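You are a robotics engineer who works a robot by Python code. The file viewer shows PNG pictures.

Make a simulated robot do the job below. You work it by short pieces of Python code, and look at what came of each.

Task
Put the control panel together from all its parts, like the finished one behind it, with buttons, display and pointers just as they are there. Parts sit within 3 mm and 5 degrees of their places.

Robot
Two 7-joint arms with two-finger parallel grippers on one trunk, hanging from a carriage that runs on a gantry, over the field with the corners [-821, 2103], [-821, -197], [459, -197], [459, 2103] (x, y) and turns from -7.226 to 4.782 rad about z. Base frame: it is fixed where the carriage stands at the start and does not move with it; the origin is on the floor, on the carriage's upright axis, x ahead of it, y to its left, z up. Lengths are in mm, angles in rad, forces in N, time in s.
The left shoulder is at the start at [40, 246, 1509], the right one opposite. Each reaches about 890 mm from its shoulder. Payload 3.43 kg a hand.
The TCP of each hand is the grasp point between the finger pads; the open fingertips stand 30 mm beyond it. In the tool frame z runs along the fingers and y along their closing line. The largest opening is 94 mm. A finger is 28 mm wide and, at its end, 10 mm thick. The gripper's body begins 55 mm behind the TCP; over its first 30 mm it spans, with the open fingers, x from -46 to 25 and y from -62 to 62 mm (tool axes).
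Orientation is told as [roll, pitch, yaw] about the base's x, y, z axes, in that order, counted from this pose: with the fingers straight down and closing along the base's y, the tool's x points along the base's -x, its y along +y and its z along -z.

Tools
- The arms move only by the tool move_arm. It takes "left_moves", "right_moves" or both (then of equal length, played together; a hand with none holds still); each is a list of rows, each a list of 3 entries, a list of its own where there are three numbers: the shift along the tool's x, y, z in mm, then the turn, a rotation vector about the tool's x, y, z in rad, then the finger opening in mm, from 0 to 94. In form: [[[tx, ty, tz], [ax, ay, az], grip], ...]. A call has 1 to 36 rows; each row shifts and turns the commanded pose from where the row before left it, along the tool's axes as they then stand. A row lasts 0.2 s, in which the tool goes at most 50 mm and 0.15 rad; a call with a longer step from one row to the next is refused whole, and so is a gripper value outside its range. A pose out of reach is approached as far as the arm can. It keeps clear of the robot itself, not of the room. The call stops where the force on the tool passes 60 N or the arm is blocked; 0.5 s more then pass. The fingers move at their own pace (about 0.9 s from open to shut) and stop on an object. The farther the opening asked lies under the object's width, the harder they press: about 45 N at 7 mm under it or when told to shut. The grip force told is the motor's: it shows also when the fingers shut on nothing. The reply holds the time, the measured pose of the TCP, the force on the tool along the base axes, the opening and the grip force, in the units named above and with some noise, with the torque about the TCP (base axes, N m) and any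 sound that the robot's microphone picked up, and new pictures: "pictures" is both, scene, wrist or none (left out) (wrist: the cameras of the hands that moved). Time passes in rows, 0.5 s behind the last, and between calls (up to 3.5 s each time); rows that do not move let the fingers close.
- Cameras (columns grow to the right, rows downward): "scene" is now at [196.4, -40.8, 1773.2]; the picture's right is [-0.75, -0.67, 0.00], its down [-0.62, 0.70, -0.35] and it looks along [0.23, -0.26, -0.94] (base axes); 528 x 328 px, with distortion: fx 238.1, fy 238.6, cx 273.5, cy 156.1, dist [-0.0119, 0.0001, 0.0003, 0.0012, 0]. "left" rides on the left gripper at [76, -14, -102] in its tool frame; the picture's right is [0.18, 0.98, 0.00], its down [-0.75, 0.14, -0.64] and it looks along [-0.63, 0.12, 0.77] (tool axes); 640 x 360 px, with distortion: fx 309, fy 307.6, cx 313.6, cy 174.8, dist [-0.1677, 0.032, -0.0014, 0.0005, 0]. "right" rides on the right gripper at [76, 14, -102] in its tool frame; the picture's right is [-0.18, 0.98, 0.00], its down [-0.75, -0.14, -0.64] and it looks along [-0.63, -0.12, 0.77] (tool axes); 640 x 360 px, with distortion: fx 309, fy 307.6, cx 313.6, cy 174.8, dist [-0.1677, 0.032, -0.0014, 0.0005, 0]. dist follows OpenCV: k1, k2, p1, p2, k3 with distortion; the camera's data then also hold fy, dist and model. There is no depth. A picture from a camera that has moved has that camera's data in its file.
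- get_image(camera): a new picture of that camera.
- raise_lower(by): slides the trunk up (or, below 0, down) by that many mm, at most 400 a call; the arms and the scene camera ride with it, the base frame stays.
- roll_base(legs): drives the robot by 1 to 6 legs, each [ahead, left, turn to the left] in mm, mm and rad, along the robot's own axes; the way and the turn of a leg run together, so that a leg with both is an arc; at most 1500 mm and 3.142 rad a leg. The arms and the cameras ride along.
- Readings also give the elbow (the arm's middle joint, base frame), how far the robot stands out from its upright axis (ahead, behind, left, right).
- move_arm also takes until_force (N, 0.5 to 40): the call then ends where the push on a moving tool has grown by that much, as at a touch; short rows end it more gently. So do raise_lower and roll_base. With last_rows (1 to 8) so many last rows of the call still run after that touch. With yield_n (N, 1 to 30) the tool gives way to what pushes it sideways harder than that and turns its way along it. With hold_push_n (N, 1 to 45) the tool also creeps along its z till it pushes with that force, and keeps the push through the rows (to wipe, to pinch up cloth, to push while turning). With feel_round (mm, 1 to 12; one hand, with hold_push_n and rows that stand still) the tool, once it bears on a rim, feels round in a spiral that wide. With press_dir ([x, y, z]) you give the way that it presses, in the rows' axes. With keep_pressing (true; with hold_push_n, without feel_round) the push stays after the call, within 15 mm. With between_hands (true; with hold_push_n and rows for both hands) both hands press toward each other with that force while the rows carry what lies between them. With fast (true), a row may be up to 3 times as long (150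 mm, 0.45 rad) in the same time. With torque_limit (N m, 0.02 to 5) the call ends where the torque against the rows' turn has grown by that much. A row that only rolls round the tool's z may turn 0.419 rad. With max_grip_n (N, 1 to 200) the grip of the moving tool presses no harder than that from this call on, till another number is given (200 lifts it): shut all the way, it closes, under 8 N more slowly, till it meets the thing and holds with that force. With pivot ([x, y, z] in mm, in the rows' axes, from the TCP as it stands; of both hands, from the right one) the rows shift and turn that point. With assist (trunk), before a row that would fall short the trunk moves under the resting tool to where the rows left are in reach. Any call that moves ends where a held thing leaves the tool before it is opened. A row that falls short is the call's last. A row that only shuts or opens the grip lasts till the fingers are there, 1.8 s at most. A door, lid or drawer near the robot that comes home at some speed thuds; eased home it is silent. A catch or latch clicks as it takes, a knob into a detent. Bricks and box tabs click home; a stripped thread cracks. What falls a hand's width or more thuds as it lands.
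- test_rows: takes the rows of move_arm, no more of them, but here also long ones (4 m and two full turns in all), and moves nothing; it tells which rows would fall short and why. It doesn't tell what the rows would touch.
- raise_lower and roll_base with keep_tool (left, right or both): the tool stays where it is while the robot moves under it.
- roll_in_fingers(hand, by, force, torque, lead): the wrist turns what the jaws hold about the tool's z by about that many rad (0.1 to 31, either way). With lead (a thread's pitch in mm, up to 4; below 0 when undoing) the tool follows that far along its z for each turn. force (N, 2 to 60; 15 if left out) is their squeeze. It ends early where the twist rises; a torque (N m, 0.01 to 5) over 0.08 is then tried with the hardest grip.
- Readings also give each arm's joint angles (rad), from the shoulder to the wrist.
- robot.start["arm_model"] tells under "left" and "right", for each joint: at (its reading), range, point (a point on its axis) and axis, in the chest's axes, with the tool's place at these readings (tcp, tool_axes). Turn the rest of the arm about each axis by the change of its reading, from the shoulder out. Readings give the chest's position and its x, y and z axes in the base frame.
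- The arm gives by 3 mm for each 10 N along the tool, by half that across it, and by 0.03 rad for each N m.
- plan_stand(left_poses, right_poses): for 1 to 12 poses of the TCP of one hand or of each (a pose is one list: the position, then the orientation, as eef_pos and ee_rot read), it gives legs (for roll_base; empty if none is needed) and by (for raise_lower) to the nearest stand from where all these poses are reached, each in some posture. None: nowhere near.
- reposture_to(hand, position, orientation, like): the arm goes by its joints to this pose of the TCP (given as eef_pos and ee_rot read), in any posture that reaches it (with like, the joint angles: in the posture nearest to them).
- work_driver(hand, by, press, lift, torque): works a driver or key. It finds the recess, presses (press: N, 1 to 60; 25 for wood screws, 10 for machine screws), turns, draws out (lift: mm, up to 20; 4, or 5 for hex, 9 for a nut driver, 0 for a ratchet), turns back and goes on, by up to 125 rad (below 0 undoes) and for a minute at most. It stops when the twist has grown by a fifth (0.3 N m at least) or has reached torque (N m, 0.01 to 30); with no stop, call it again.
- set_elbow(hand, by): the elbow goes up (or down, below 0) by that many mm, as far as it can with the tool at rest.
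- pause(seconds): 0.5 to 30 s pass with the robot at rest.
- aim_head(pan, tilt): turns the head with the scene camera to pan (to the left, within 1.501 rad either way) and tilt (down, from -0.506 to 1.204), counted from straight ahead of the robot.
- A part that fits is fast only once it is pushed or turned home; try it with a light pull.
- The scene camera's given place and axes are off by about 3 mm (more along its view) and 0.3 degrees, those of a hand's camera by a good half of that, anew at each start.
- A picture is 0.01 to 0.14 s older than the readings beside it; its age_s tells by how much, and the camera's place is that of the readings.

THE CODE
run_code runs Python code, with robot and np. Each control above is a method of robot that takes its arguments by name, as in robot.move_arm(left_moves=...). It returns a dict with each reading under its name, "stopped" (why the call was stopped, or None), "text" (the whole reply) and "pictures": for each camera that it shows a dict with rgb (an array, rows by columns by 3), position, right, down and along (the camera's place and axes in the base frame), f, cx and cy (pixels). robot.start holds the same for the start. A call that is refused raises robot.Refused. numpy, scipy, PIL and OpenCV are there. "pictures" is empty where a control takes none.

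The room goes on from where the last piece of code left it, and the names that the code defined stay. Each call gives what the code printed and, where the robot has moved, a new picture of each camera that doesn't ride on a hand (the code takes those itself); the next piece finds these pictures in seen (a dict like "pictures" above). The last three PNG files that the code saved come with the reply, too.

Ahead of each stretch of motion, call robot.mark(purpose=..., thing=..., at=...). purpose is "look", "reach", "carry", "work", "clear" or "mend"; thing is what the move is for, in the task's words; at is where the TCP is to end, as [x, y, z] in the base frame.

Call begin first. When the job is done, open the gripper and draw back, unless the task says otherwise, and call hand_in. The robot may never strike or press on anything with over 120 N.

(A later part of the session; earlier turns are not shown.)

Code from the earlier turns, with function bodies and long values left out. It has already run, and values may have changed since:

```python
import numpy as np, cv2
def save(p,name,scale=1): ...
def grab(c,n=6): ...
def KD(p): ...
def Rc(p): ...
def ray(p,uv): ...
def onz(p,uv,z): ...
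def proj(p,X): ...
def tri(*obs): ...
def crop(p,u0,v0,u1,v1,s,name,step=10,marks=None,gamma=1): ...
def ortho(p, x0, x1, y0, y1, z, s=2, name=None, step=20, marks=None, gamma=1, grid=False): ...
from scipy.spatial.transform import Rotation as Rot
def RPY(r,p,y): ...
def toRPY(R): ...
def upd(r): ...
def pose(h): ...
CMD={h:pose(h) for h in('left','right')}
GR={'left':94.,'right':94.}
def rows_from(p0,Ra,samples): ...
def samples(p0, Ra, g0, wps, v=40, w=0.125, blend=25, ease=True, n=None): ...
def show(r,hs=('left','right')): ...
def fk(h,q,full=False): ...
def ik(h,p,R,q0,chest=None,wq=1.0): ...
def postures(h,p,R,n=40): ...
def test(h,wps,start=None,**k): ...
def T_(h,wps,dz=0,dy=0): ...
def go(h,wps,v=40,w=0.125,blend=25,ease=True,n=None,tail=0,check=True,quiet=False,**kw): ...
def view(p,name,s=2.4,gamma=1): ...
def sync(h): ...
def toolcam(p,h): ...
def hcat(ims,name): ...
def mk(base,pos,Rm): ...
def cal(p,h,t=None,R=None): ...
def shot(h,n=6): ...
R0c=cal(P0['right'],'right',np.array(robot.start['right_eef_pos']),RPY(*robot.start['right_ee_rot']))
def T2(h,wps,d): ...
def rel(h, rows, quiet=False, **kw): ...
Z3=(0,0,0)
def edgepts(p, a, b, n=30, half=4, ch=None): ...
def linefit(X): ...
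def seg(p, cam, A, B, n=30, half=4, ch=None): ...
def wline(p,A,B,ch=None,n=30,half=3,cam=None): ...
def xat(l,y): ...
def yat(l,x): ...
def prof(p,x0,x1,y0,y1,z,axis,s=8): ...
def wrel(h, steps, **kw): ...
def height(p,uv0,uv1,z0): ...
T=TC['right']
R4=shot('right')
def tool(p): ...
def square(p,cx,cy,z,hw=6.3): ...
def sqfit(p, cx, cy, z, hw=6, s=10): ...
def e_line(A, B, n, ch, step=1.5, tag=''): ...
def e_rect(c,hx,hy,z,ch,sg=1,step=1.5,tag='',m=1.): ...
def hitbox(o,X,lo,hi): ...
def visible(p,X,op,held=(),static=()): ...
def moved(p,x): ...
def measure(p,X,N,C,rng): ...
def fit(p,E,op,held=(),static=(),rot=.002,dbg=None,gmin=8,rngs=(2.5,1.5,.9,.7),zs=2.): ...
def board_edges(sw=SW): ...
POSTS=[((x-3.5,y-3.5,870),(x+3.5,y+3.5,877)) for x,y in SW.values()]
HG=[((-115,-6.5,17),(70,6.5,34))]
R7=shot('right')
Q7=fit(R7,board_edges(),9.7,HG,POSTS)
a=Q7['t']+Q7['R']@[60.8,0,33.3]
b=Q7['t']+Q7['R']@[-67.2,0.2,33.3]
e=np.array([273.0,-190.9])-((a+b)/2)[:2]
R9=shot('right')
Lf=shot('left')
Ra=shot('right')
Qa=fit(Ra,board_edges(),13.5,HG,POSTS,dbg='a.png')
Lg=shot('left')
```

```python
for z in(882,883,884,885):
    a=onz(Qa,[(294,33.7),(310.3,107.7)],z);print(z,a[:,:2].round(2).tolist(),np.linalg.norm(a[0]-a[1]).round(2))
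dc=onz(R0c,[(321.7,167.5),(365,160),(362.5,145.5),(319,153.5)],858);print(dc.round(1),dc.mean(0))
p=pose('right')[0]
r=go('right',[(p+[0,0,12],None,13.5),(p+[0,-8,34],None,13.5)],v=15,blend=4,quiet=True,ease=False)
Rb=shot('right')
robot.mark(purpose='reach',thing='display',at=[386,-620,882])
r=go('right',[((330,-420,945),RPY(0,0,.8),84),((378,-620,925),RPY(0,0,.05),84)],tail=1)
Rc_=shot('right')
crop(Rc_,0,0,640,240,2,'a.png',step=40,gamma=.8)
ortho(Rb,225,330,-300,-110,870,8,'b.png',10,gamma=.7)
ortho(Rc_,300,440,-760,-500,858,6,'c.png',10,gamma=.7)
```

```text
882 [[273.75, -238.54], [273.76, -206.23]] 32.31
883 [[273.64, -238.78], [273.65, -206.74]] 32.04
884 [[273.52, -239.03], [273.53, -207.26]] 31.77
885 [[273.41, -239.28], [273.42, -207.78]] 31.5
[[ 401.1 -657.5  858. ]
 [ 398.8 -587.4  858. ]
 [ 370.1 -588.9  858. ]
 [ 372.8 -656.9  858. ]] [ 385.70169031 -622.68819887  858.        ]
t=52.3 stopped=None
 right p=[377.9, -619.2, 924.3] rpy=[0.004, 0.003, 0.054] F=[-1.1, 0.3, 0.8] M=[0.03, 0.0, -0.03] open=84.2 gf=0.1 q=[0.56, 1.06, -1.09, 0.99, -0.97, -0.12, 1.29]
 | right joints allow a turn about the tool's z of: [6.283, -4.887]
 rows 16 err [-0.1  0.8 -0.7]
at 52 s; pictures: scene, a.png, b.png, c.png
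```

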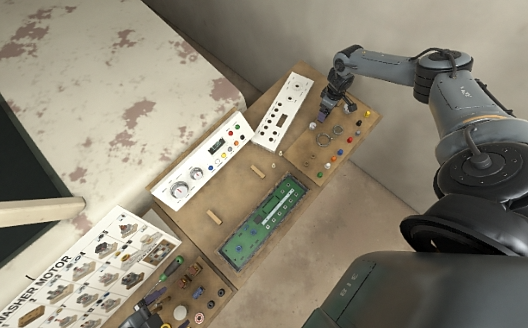

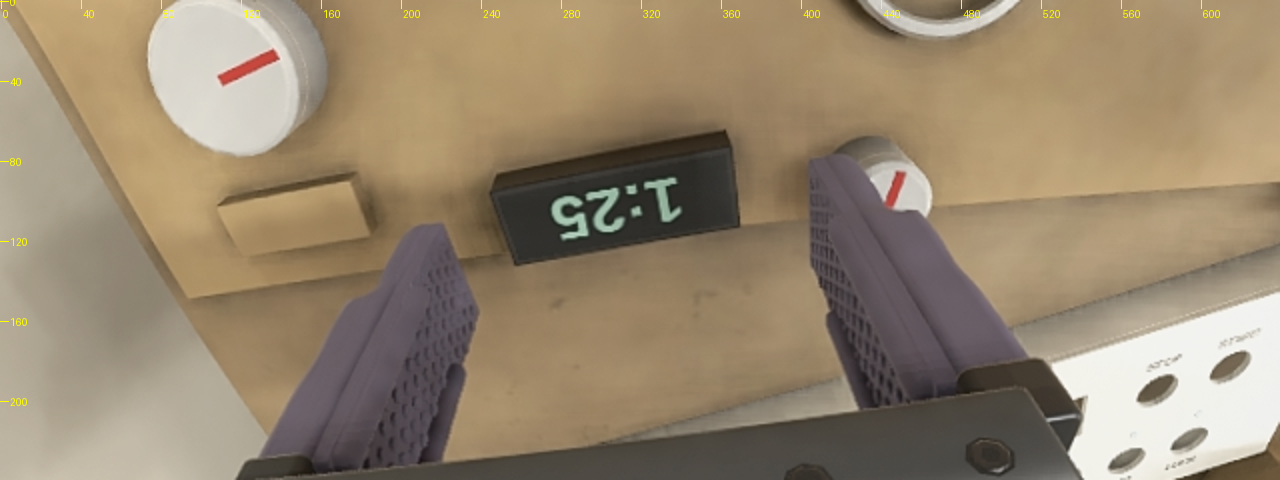

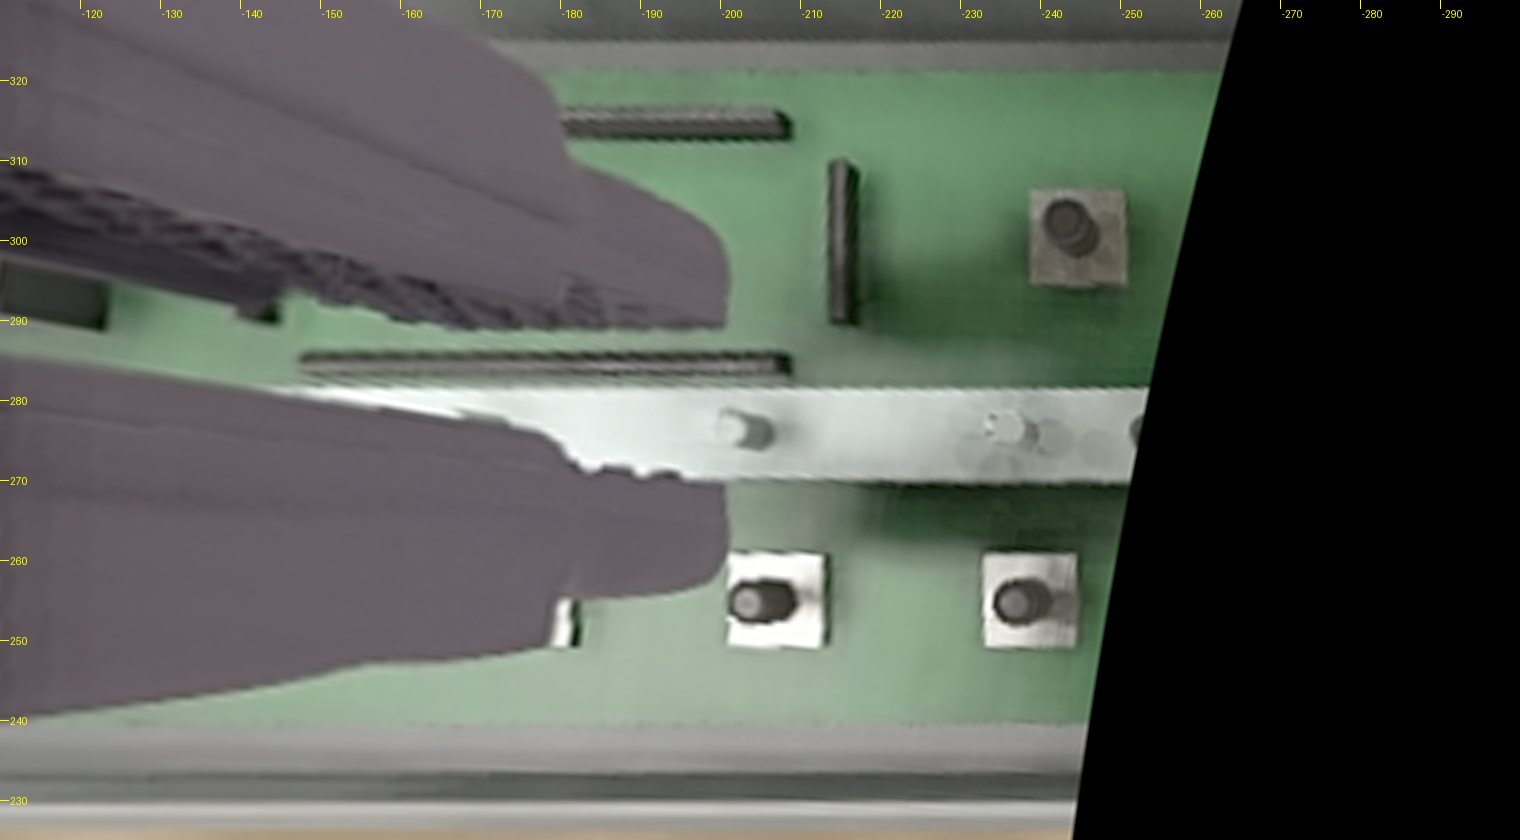

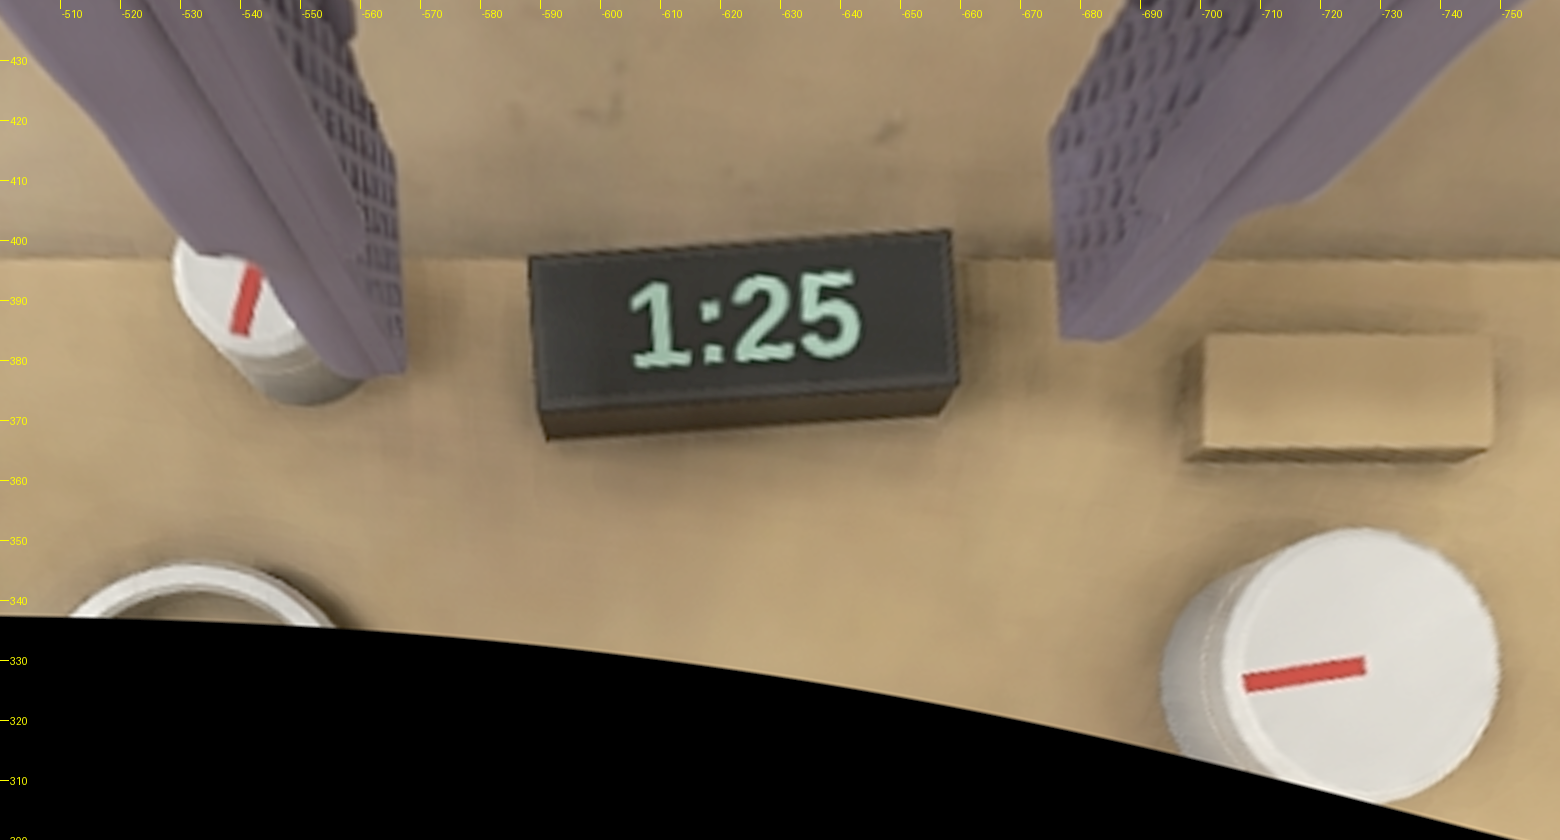

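```python
R10=Rc_
crop(R10,235,55,380,140,10,'a.png',gamma=.5)
print(tri((R10,(257.3,132.3)),(R0c,(321.7,167.5))),tri((R10,(369.5,113)),(R0c,(365,160))))
print(height(R10,(365,73.3),(362.3,64.8),858),height(R10,(244.7,94.5),(247.3,86.7),858))
Qb=fit(Rb,board_edges(),13.5,[],POSTS+[((267,-280,868),(279,-100,884))])
for z in(872,873):
    print(z,'far rail',prof(Qb,308,319,-200,-190,z,'x'));print('near rail',prof(Qb,280.5,288,-195,-160,z,'x'));print('end',prof(Qb,293,304,-220,-210,z,'y'))
    print('near rail ends',prof(Qb,282,283.5,-213,-203,z,'y'),prof(Qb,282,283.5,-153,-143,z,'y'))
```

```text
(array([ 400.6, -657.7,  859.2]), [np.float64(0.7), np.float64(0.3)]) (array([ 394.9, -588.2,  862.6]), [np.float64(0.8), np.float64(0.3)])
(array([ 371.8, -589.8,  858. ]), np.float64(-13.5), array([-0.5,  0.2])) (array([ 375.3, -659.5,  858. ]), np.float64(-10.8), array([0.6, 0.2]))
fit dt [-1.84  0.02  1.3 ] dr [-0.0007 -0.0003  0.0014] n 97 med 0.22 TCP [ 273.56 -203.48  936.5 ]
872 far rail [(314.72, -38), (313.86, 46), (312.99, -111), (311.22, -66), (310.23, 191)]
near rail [(286.63, 114), (284.14, -172), (282.8, 133), (281.88, -92), (280.97, 95)]
end [(-213.64, -156), (-214.69, 80), (-215.73, -111), (-217.61, 69)]
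near rail ends [(-204.81, -23), (-207.16, -95), (-209.24, 111)] [(-146.82, -14), (-148.0, -69), (-149.15, 13), (-150.15, 14), (-152.34, -10)]
873 far rail [(314.37, -40), (313.54, 47), (312.65, -111), (310.92, -65), (309.92, 191)]
near rail [(286.47, 113), (283.99, -172), (282.66, 133), (281.74, -91), (280.84, 95)]
end [(-214.03, -161), (-215.07, 80), (-216.11, -114), (-217.97, 71)]
near rail ends [(-203.81, -16), (-205.17, -17), (-207.59, -87), (-208.39, -21), (-209.67, 111)] [(-147.66, -15), (-148.74, -75), (-149.96, 13), (-150.95, 15)]
at 52 s; pictures: a.png
```

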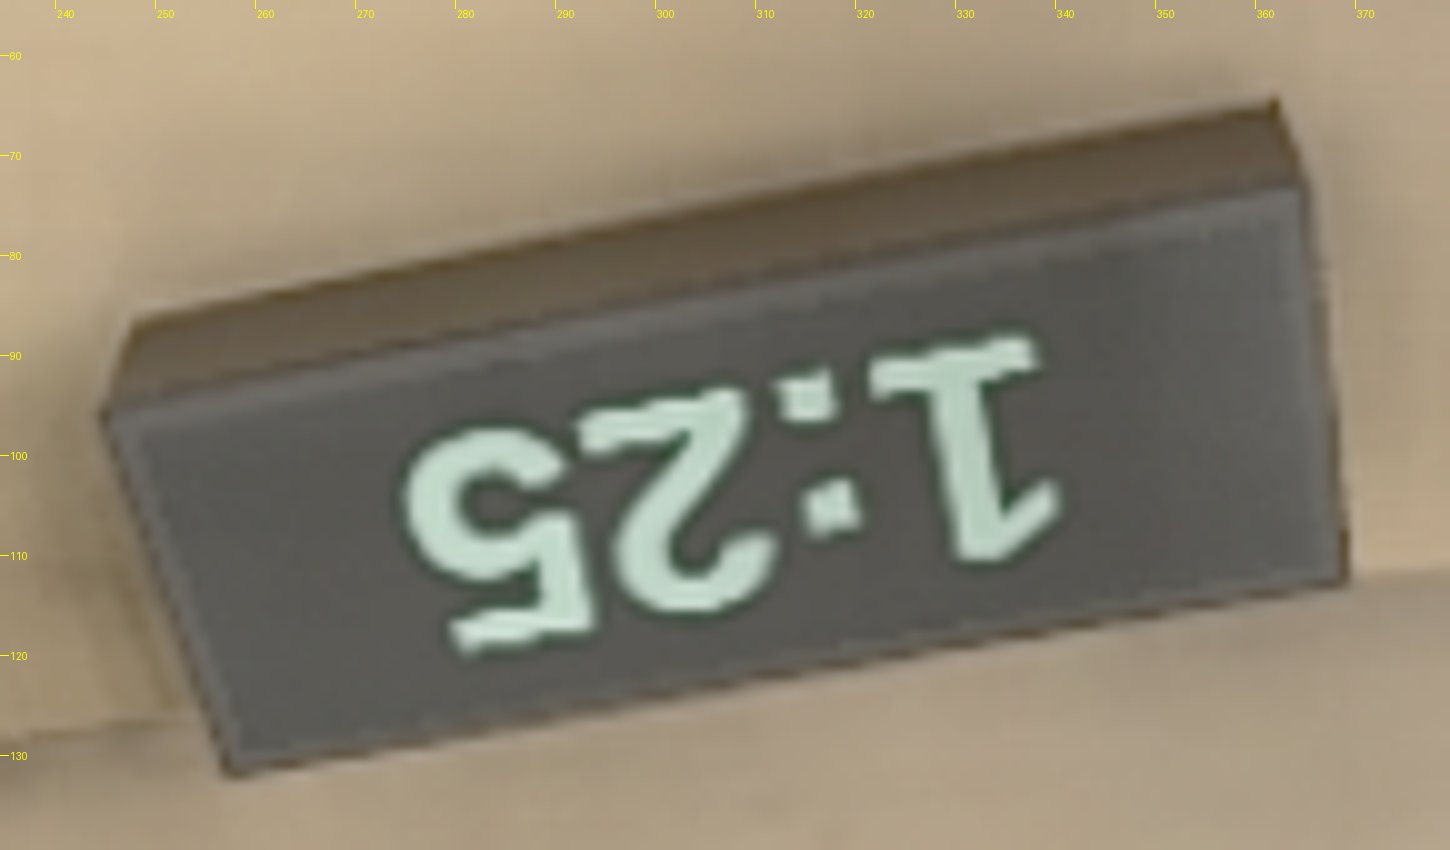

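```python
a=onz(R10,[(257.3,132.3),(369.5,113),(365,73.3),(244.7,94.5)],859.5);c=a.mean(0)
yaw=np.arctan2(*(a[1]+a[2]-a[0]-a[3])[[1,0]])-np.pi/2;print(c,yaw,np.linalg.norm(a[0]-a[1]),np.linalg.norm(a[1]-a[2]))
Rg=RPY(0,0,yaw);sync('right')
r=go('right',[((c[0],c[1],902),Rg,80),((c[0],c[1],884),Rg,80)],v=14,blend=5)
R11=shot('right')
r=rel('right',[(Z3,Z3,0)])
R12=shot('right')
robot.mark(purpose='carry',thing='display',at=[298,-178,905])
p=pose('right')[0]
r=go('right',[(p+[0,0,22],None,0),(p+[-15,60,56],None,0),((292,-260,940),RPY(0,0,0),0),((290,-182,932),RPY(0,0,0),0)],blend=14,tail=1)
R13=shot('right')
crop(R12,190,60,430,200,6,'a.png',gamma=.5)
crop(R13,0,0,640,240,2,'b.png',step=40,gamma=.7)
```

```text
[ 385.73745568 -623.7820181   859.5       ] 0.05609255586537887 69.79210075315932 25.344613331647004
t=53.9 stopped=None
 right p=[385.7, -623.8, 885.2] rpy=[-0.007, 0.004, 0.058] F=[-0.6, 0.3, -0.1] M=[-0.01, 0.0, 0.0] open=80.1 gf=0.1 q=[0.6, 0.92, -1.13, 0.72, -0.92, -0.08, 1.17]
 | right joints allow a turn about the tool's z of: [6.109, -4.887]
 rows 6 err [-0.  -0.   1.2]
t=54.9 stopped=None
 right p=[385.2, -623.1, 884.5] rpy=[-0.008, 0.004, 0.058] F=[-0.4, -0.2, -0.2] M=[-0.05, -0.01, 0.0] open=68.9 gf=45.6 q=[0.6, 0.92, -1.13, 0.72, -0.91, -0.08, 1.17]
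 | right joints allow a turn about the tool's z of: [6.109, -4.887]
t=58.4 stopped=None
 right p=[292.4, -185.3, 933.2] rpy=[-0.002, -0.002, -0.006] F=[-0.3, -0.5, -0.3] M=[0.04, 0.0, -0.03] open=68.9 gf=45.3 q=[0.46, 0.61, -1.19, 1.74, -1.27, -0.89, 2.38]
 | right joints allow a turn about the tool's z of: [4.014, -5.934]
 rows 16 err [ 2.4 -3.3  1.2]
at 58 s; pictures: scene, a.png, b.png
```

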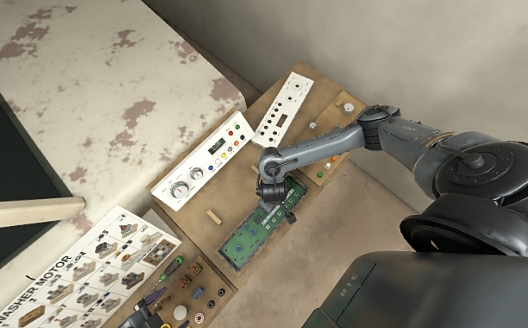

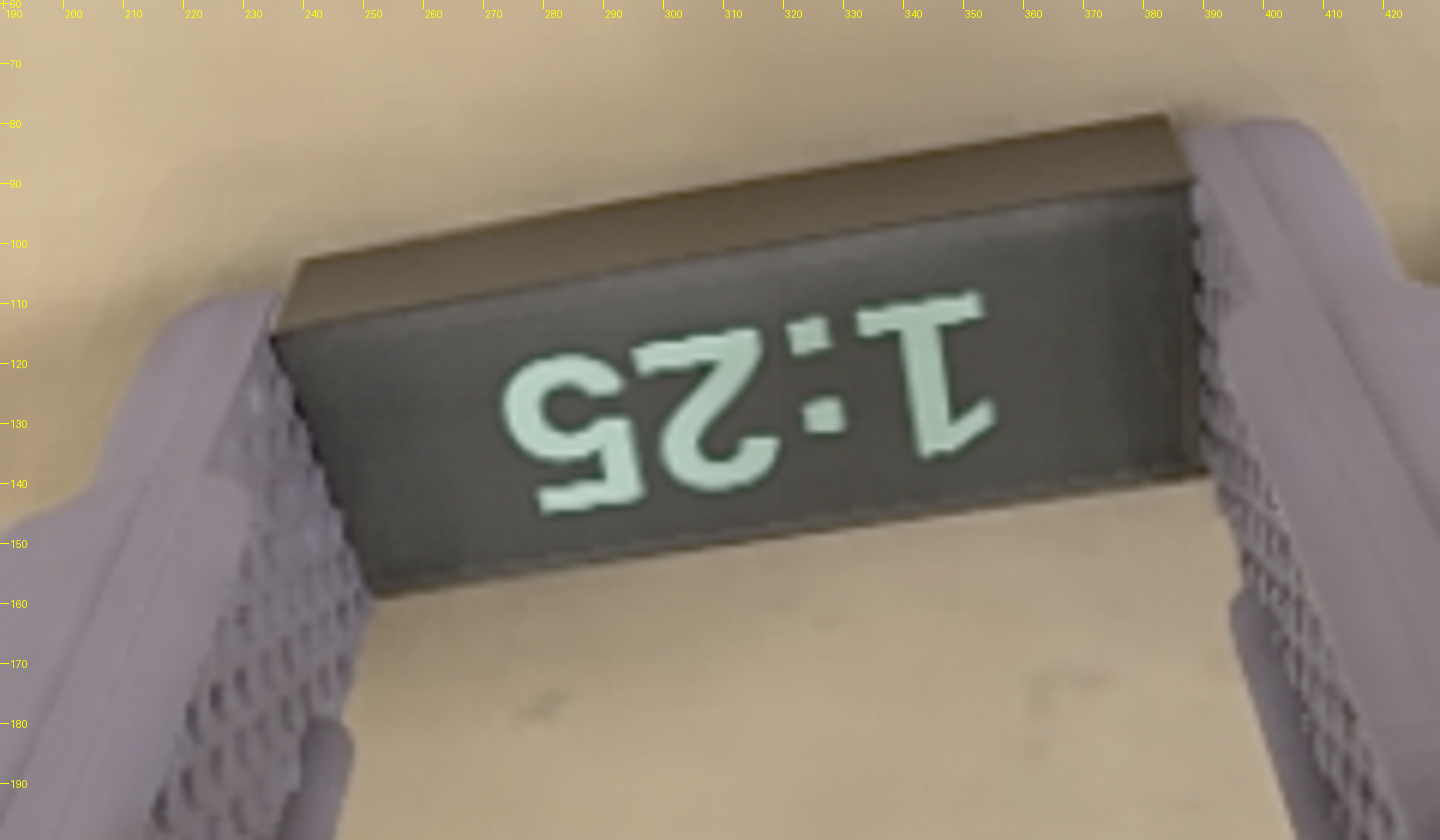

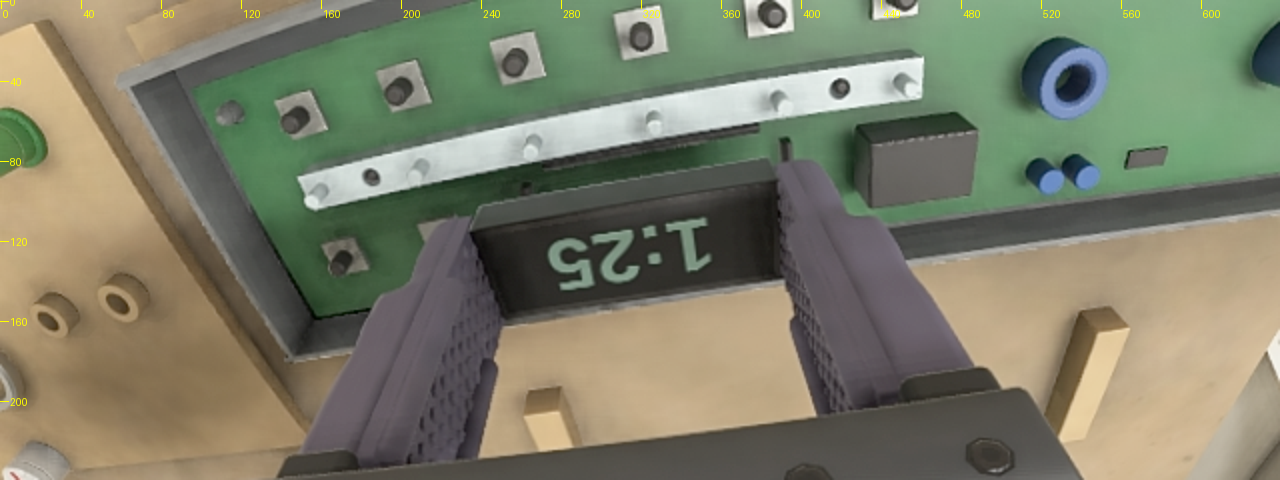

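```python
for z in(23,24,25,26):
    a=onz(T,[(235,115.7),(388.3,90),(391,139.3),(251.5,160)],z);print(z,a[:,:2].round(1).tolist(),np.linalg.norm(a[0]-a[1]).round(2),np.linalg.norm(a[2]-a[3]).round(2))
for z in(36,37,38):
    a=onz(T,[(239.8,103),(384,78.3)],z);print(z,a[:,:2].round(1).tolist(),np.linalg.norm(a[0]-a[1]).round(2))
GUIDE=[((267,-280,868),(279,-100,876.5)),((270.5,-275,876),(275.5,-106,883.5))]
BLOCK=[((287,-126,868),(310,-92,884))]
def e_circ(c,r,z,ch,sg=1,n=24,tag='',a0=0,a1=2*np.pi):
    return [(np.array([c[0]+r*np.cos(t),c[1]+r*np.sin(t),z]),-sg*np.array([np.cos(t),np.sin(t),0]),np.array(ch,float),tag) for t in a0+(a1-a0)*(np.arange(n)+.5)/n]
HD=[((-15,-36,23),(15,36,38))]
Q13=fit(R13,board_edges(),68.9,HD,POSTS+GUIDE+BLOCK,dbg='a.png')
ortho(Q13,225,335,-320,20,870,4.6,'b.png',10,gamma=.7)
crop(R13,190,60,430,200,6,'c.png',gamma=.5)
```

```text
23 [[13.3, -33.9], [13.2, 34.4], [-12.5, 34.6], [-12.2, -34.2]] 68.31 68.77
24 [[12.9, -34.3], [12.7, 34.6], [-13.2, 34.8], [-12.9, -34.6]] 68.87 69.34
25 [[12.4, -34.7], [12.2, 34.7], [-13.9, 34.9], [-13.6, -35.0]] 69.43 69.9
26 [[11.9, -35.1], [11.7, 34.9], [-14.6, 35.1], [-14.3, -35.4]] 69.99 70.46
36 [[13.2, -34.3], [13.1, 35.0]] 69.26
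37 [[12.8, -34.7], [12.6, 35.1]] 69.77
38 [[12.4, -35.0], [12.2, 35.3]] 70.28
fit dt [-0.11  0.34  1.72] dr [ 0.0007 -0.0008  0.0014] n 162 med 0.18 TCP [ 292.29 -184.96  934.92]
    {'black+x': (0.19, 6), 'black+y': (0.19, 6), 'black-x': (0.13, 6), 'black-y': (-0.05, 1), 'blue+x': (-0.03, 6), 'blue-y': (0.25, 1), 'far': (-0.04, 27), 'green+x': (-0.08, 3), 'green+y': (-0.13, 6), 'green-x': (-0.26, 6), 'green-y': (-0.39, 2), 'grey+x': (0.05, 6), 'grey+y': (-0.05, 6), 'grey-x': (0.2, 6), 'grey-y': (-0.1, 6), 'near': (-0.37, 15), 'orange+x': (0.11, 6), 'orange+y': (0.08, 6), 'orange-x': (0.19, 6), 'orange-y': (-0.08, 1), 'white+x': (-0.01, 6), 'white+y': (-0.03, 3), 'white-y': (0.18, 4), 'yellow+x': (0.03, 6), 'yellow+y': (-0.14, 6), 'yellow-x': (0.21, 3), 'yellow-y': (0.06, 6)}
at 58 s; pictures: a.png, b.png, c.png
```

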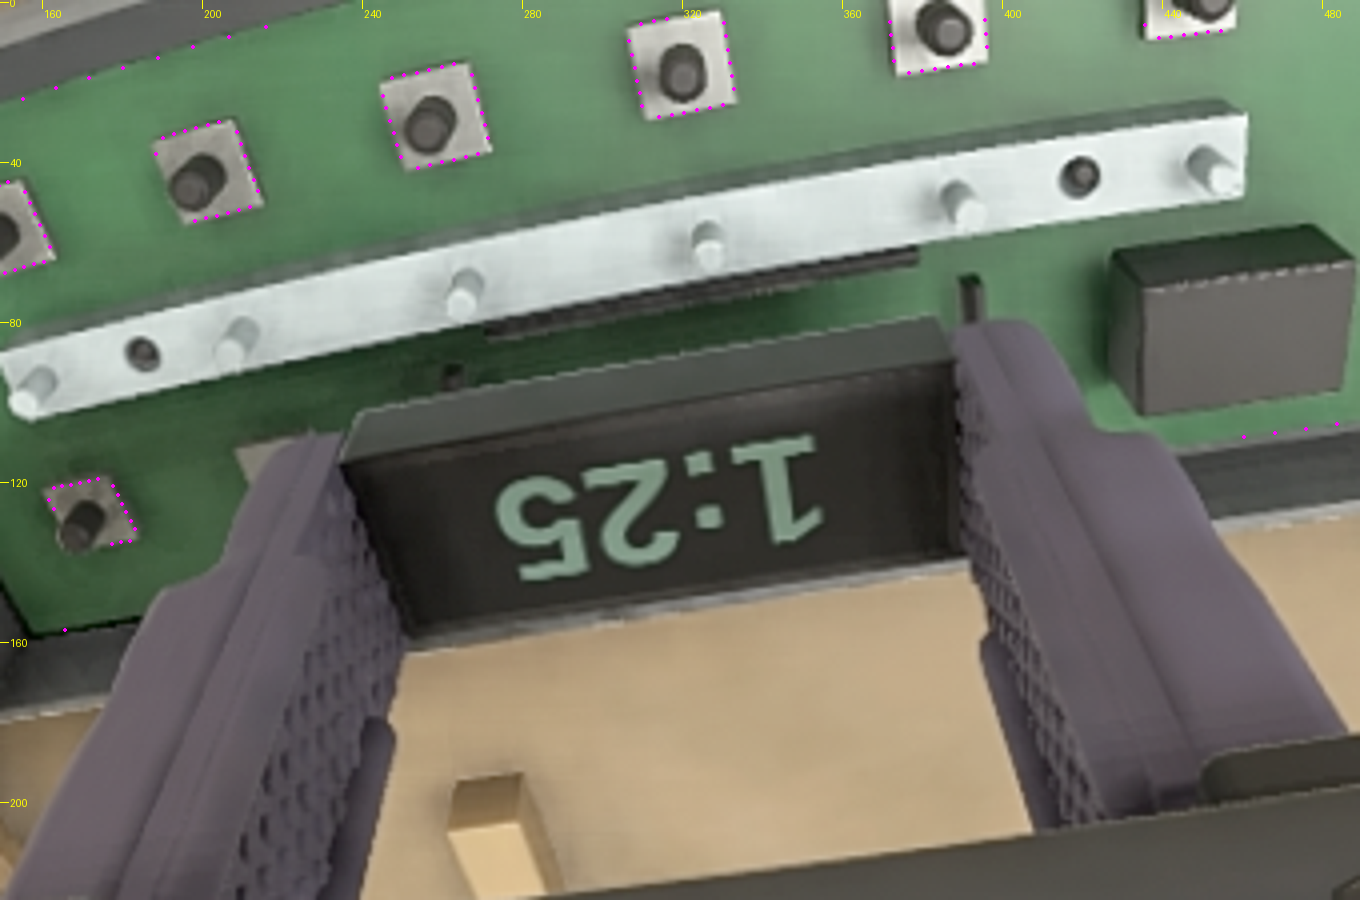

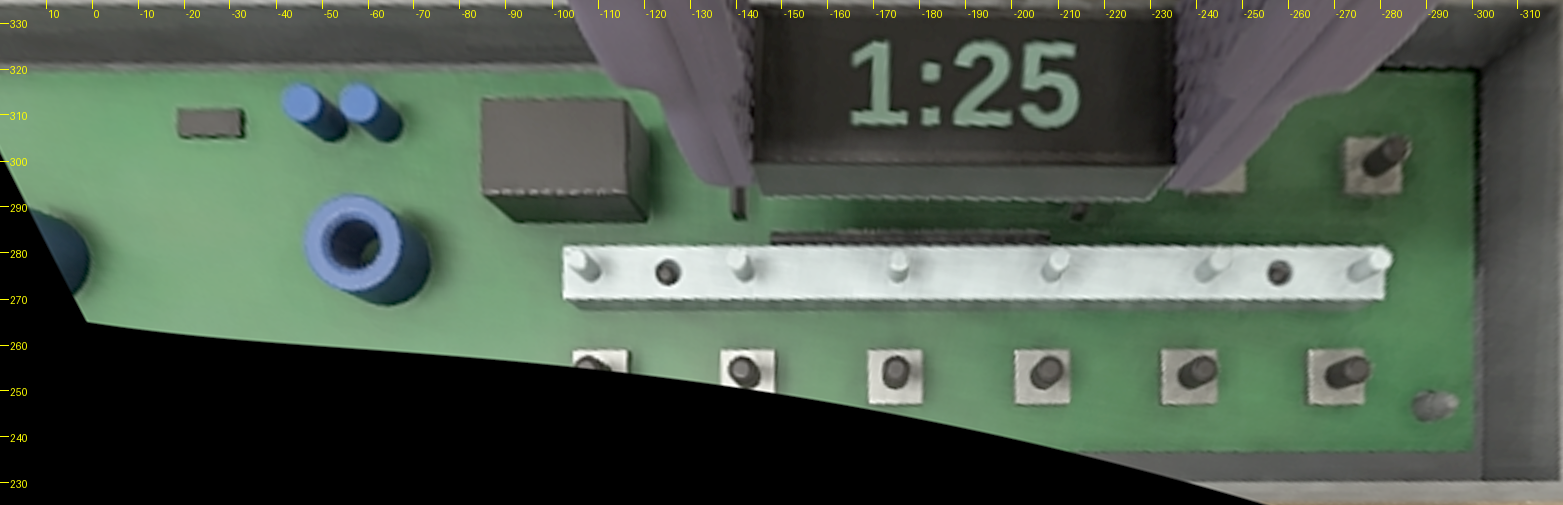

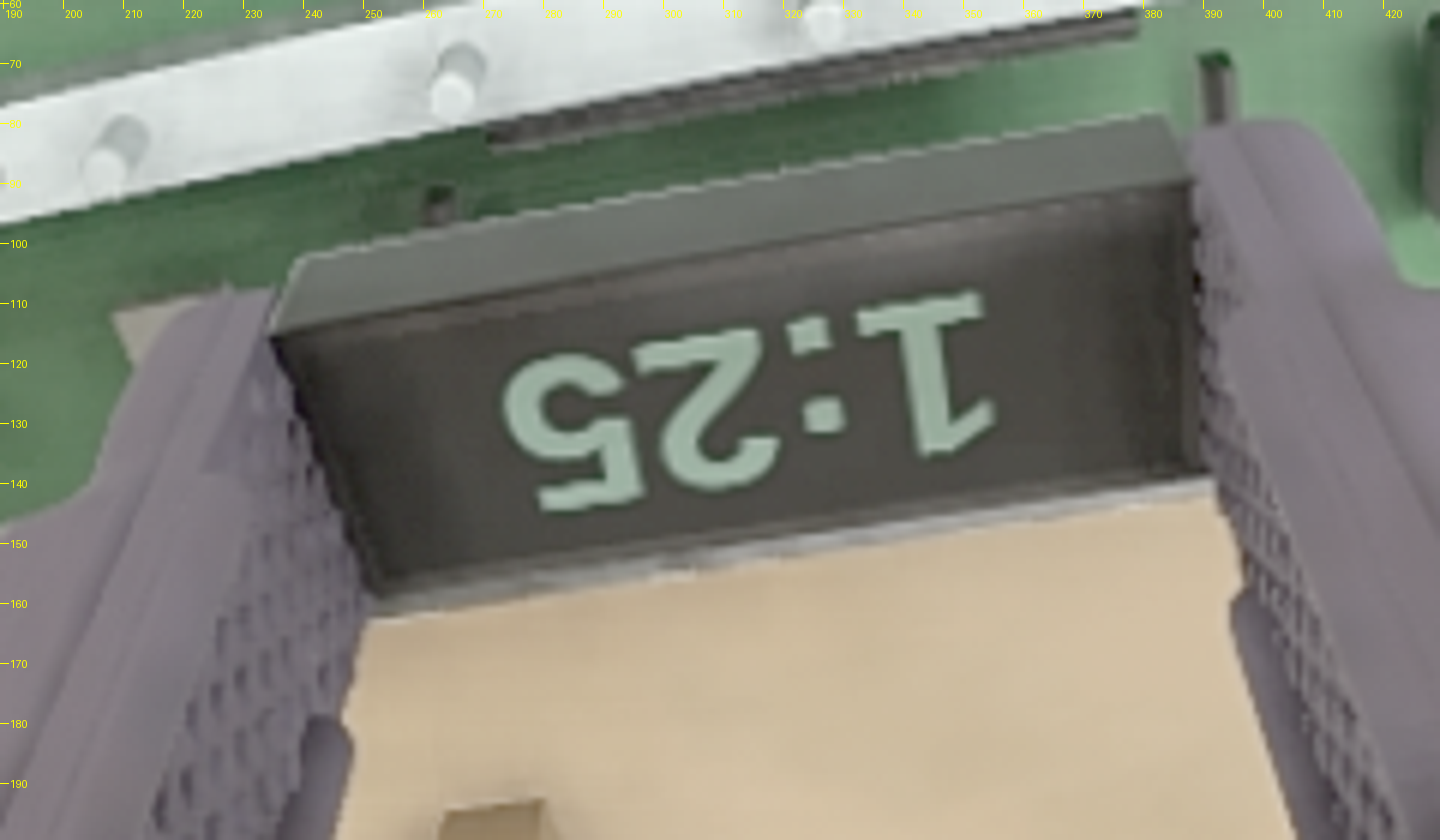

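```python
def toward(Q,wps,h='right',**kw):
    # move with Q (the fitted pose) taken as the present pose
    CMD[h]=(Q['t'].copy(),Q['R'].copy())
    r=go(h,wps,**kw);return r
def insert(Q,tgt,Rt,depth,step=1.3,force=4,h='right',first=.5,fast=0,**kw):
    d=np.array(tgt[:2])-Q['t'][:2];w=Rot.from_matrix(Rt@Q['R'].T).as_rotvec();g=GR[h]
    print('corr',d.round(2),w.round(4))
    R=Q['R'];rows=[(R.T@np.r_[d,-first],R.T@w,g)];left=depth-first
    while fast>0: s=min(fast,3);rows.append(((0,0,s),Z3,g));fast-=s;left-=s
    rows+=[((0,0,step),Z3,g)]*int(np.ceil(left/step))
    return rel(h,rows,until_force=force,**kw)
Rt=RPY(0,0,-.003)
r=toward(Q13,[((297.25,-177.9,921),Rt,0),((297.25,-177.9,914),Rt,0)],v=8,blend=3,tail=1)
R14=shot('right');Q14=fit(R14,board_edges(),68.9,HD,POSTS+GUIDE+BLOCK,dbg='a.png')
r=insert(Q14,(297.25,-177.9),Rt,Q14['t'][2]-903.5)
R15=shot('right');Q15=fit(R15,board_edges(),68.9,HD,POSTS+GUIDE+BLOCK,dbg='b.png')
```

```text
t=59.7 stopped=None
 right p=[297.9, -175.4, 912.3] rpy=[-0.002, -0.002, -0.006] F=[0.2, -0.1, -0.4] M=[0.0, -0.01, -0.02] open=68.9 gf=45.4 q=[0.45, 0.57, -1.21, 1.66, -1.18, -0.9, 2.29]
 | right joints allow a turn about the tool's z of: [3.84, -5.934]
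 rows 6 err [ 0.6  2.5 -1.7]
fit dt [-0.83 -0.08  1.44] dr [ 0.0017 -0.0013  0.0019] n 164 med 0.25 TCP [ 297.07 -175.48  913.74]
    {'black+x': (0.26, 6), 'black+y': (0.19, 6), 'black-x': (0.15, 6), 'black-y': (-0.1, 1), 'blue+x': (-0.04, 6), 'blue-y': (0.24, 1), 'far': (-0.06, 21), 'green+x': (-0.08, 3), 'green+y': (-0.13, 6), 'green-x': (-0.28, 6), 'green-y': (-0.3, 2), 'grey+x': (0.1, 6), 'grey+y': (-0.02, 6), 'grey-x': (0.15, 6), 'grey-y': (-0.11, 2), 'near': (-0.34, 17), 'orange+x': (0.14, 6), 'orange+y': (0.08, 6), 'orange-x': (0.18, 6), 'orange-y': (-0.15, 1), 'red-x': (-0.17, 6), 'red-y': (-0.52, 2), 'white+x': (-0.04, 6), 'white+y': (-0.04, 3), 'white-y': (0.16, 4), 'yellow+x': (0.02, 6), 'yellow+y': (-0.08, 6), 'yellow-x': (0.17, 5), 'yellow-y': (0.04, 6)}
corr [ 0.18 -2.42] [0.0003 0.0033 0.0011]
t=61.8 stopped=stopped in row 8 (right hand): the force on the tool changed by as much as was asked; the commanded pose now lies on the row's line, as far along as the tool got
 right p=[297.6, -178.3, 903.7] rpy=[0.002, 0.001, 0.002] F=[1.1, -0.4, 0.1] M=[-0.05, 0.0, -0.03] open=68.9 gf=45.3 q=[0.45, 0.58, -1.22, 1.64, -1.14, -0.88, 2.24]
 | right joints allow a turn about the tool's z of: [3.665, -5.934]
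 | stopped in row 8 (right hand): the force on the tool changed by as much as was asked; the commanded pose now lies on the row's line, as far along as the tool got
fit dt [-0.24  0.79  2.27] dr [ 0.0014 -0.0014  0.0015] n 165 med 0.26 TCP [ 297.36 -177.51  905.97]
    {'black+x': (0.22, 6), 'black+y': (0.2, 6), 'black-x': (0.16, 6), 'black-y': (-0.06, 1), 'blue+x': (-0.05, 6), 'blue-y': (0.22, 2), 'far': (-0.06, 21), 'green+x': (-0.11, 3), 'green+y': (-0.15, 6), 'green-x': (-0.26, 6), 'green-y': (-0.36, 2), 'grey+x': (0.07, 6), 'grey+y': (-0.04, 6), 'grey-x': (0.19, 6), 'grey-y': (-0.1, 2), 'near': (-0.34, 17), 'orange+x': (0.13, 6), 'orange+y': (0.08, 6), 'orange-x': (0.18, 6), 'orange-y': (-0.13, 1), 'red-x': (-0.06, 3), 'red-y': (-0.48, 2), 'white+x': (-0.03, 6), 'white+y': (-0.05, 4), 'white-y': (0.11, 5), 'yellow+x': (-0.0, 6), 'yellow+y': (-0.08, 6), 'yellow-x': (0.19, 6), 'yellow-y': (0.02, 6)}
at 62 s; pictures: scene, a.png, b.png
```

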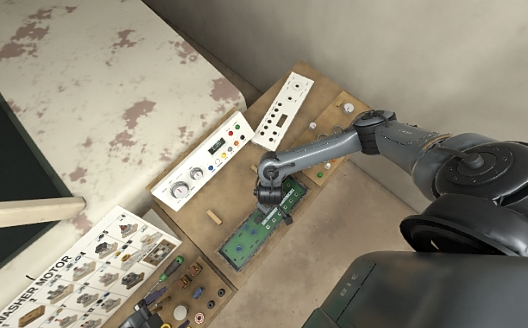

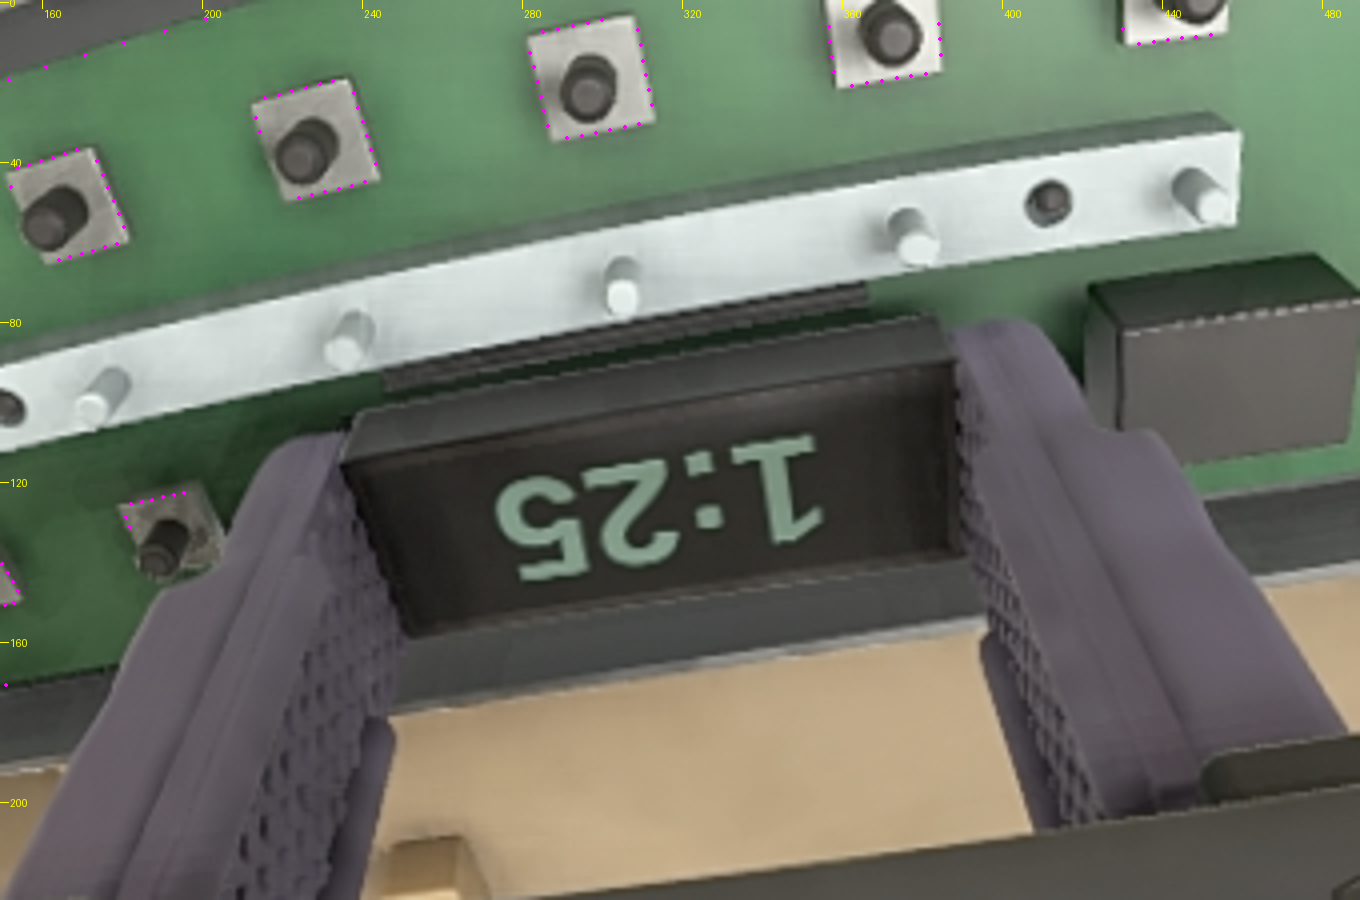

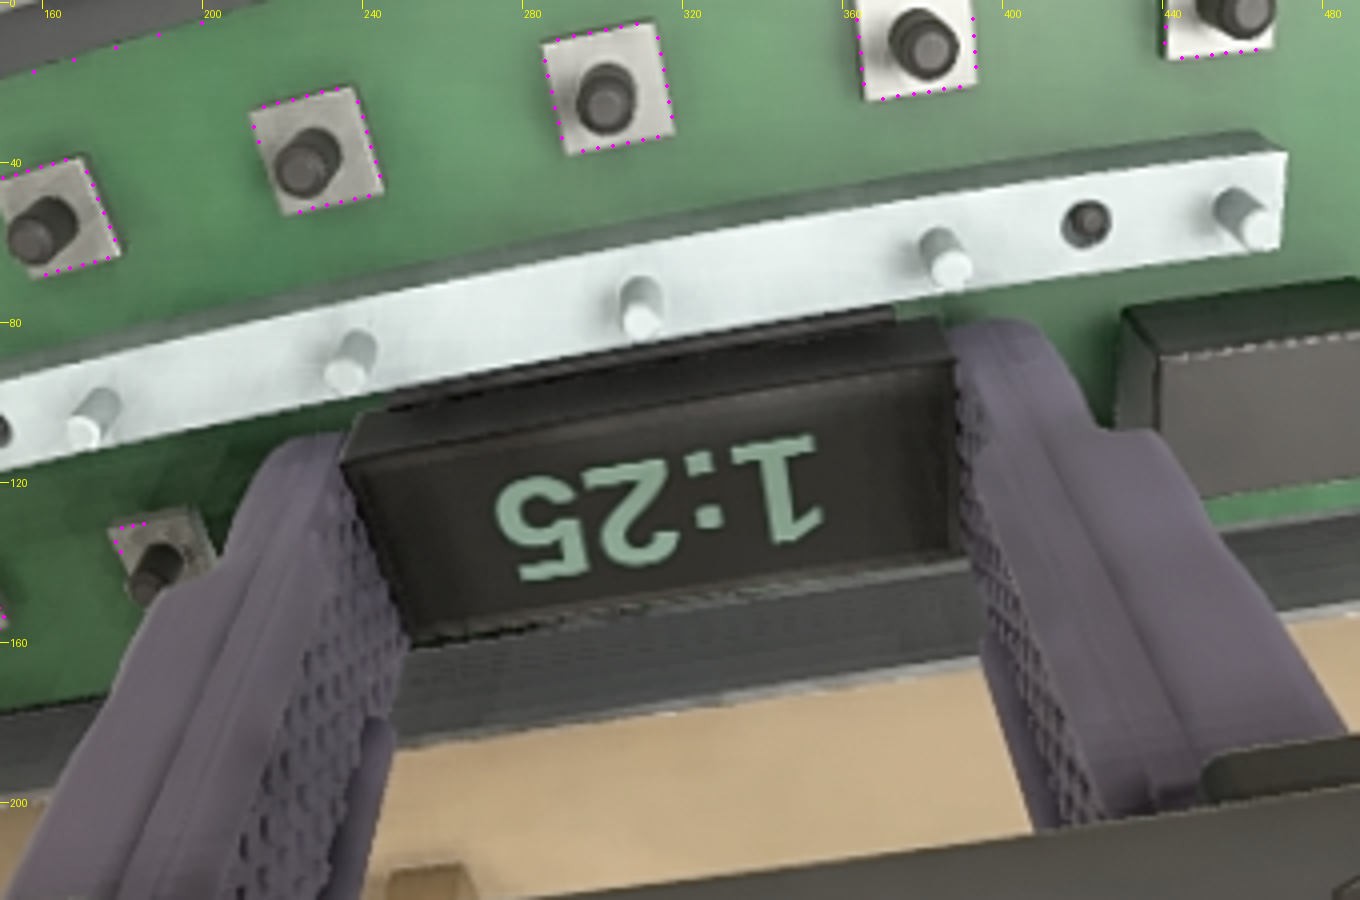

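```python
robot.mark(purpose='work',thing='display',at=[297,-178,904])
r=rel('right',[(Z3,Z3,0)]*5,hold_push_n=18)
R16=shot('right');Q16=fit(R16,board_edges(),68.9,HD,POSTS+GUIDE+BLOCK)
Fz=r['right_ft_force'][2]
r=rel('right',[((0,0,-.3*Fz/2),Z3,0)]*2+[((0,0,-1.3),Z3,0),(Z3,Z3,0),(Z3,Z3,0)])
R17=shot('right');Q17=fit(R17,board_edges(),68.9,HD,POSTS+GUIDE+BLOCK)
```

```text
t=63.0 stopped=None
 right p=[297.7, -178.0, 903.2] rpy=[-0.006, 0.002, 0.002] F=[-1.3, -0.4, 17.7] M=[-0.37, 0.06, -0.01] open=68.9 gf=44.5 q=[0.45, 0.57, -1.22, 1.63, -1.15, -0.89, 2.25]
 | right joints allow a turn about the tool's z of: [3.665, -5.934]
fit dt [-0.22  0.81  2.29] dr [ 0.0013 -0.0017  0.0027] n 164 med 0.25 TCP [ 297.48 -177.19  905.49]
t=64.0 stopped=None
 right p=[297.0, -177.5, 905.2] rpy=[0.001, 0.001, 0.0] F=[0.8, -0.9, 0.4] M=[-0.06, 0.0, -0.01] open=68.9 gf=44.4 q=[0.44, 0.58, -1.22, 1.64, -1.14, -0.89, 2.24]
 | right joints allow a turn about the tool's z of: [3.665, -5.934]
fit dt [0.28 0.06 0.81] dr [ 0.0021 -0.0018  0.0014] n 165 med 0.26 TCP [ 297.28 -177.44  906.01]
at 64 s; pictures: scene
```

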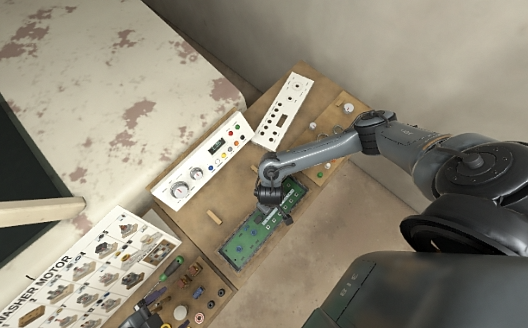

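```python
robot.mark(purpose='clear',thing='display',at=[297,-178,935])
r=rel('right',[(Z3,Z3,76)],quiet=True)
p=pose('right')[0]
R18=shot('right')
robot.mark(purpose='reach',thing='first knob shaft',at=[396,-302,893])
r=go('right',[(p+[0,0,24],None,76),((340,-240,942),RPY(0,0,0),50),((392,-303,918),RPY(0,0,0),50)],v=30,blend=10,tail=1)
R19=shot('right');Lg=shot('left')
crop(R19,0,0,640,240,2,'a.png',step=40,gamma=.8)
crop(R19,280,70,350,160,12,'b.png',gamma=1.1)
crop(R19,170,100,250,200,10,'c.png',gamma=1.1);hcat(['b.png','c.png'],'b.png')
crop(R4,65,0,130,45,18,'c.png',gamma=1.5)
```

```text
t=67.0 stopped=None
 right p=[393.8, -304.5, 917.9] rpy=[0.003, 0.002, 0.0] F=[1.2, 0.1, 0.6] M=[0.0, -0.01, 0.02] open=49.7 gf=0.0 q=[0.54, 0.73, -1.08, 1.46, -1.13, -0.65, 1.96]
 | right joints allow a turn about the tool's z of: [4.189, -5.585]
 rows 10 err [ 1.8 -1.5 -0.1]
at 67 s; pictures: scene, a.png, b.png, c.png
```

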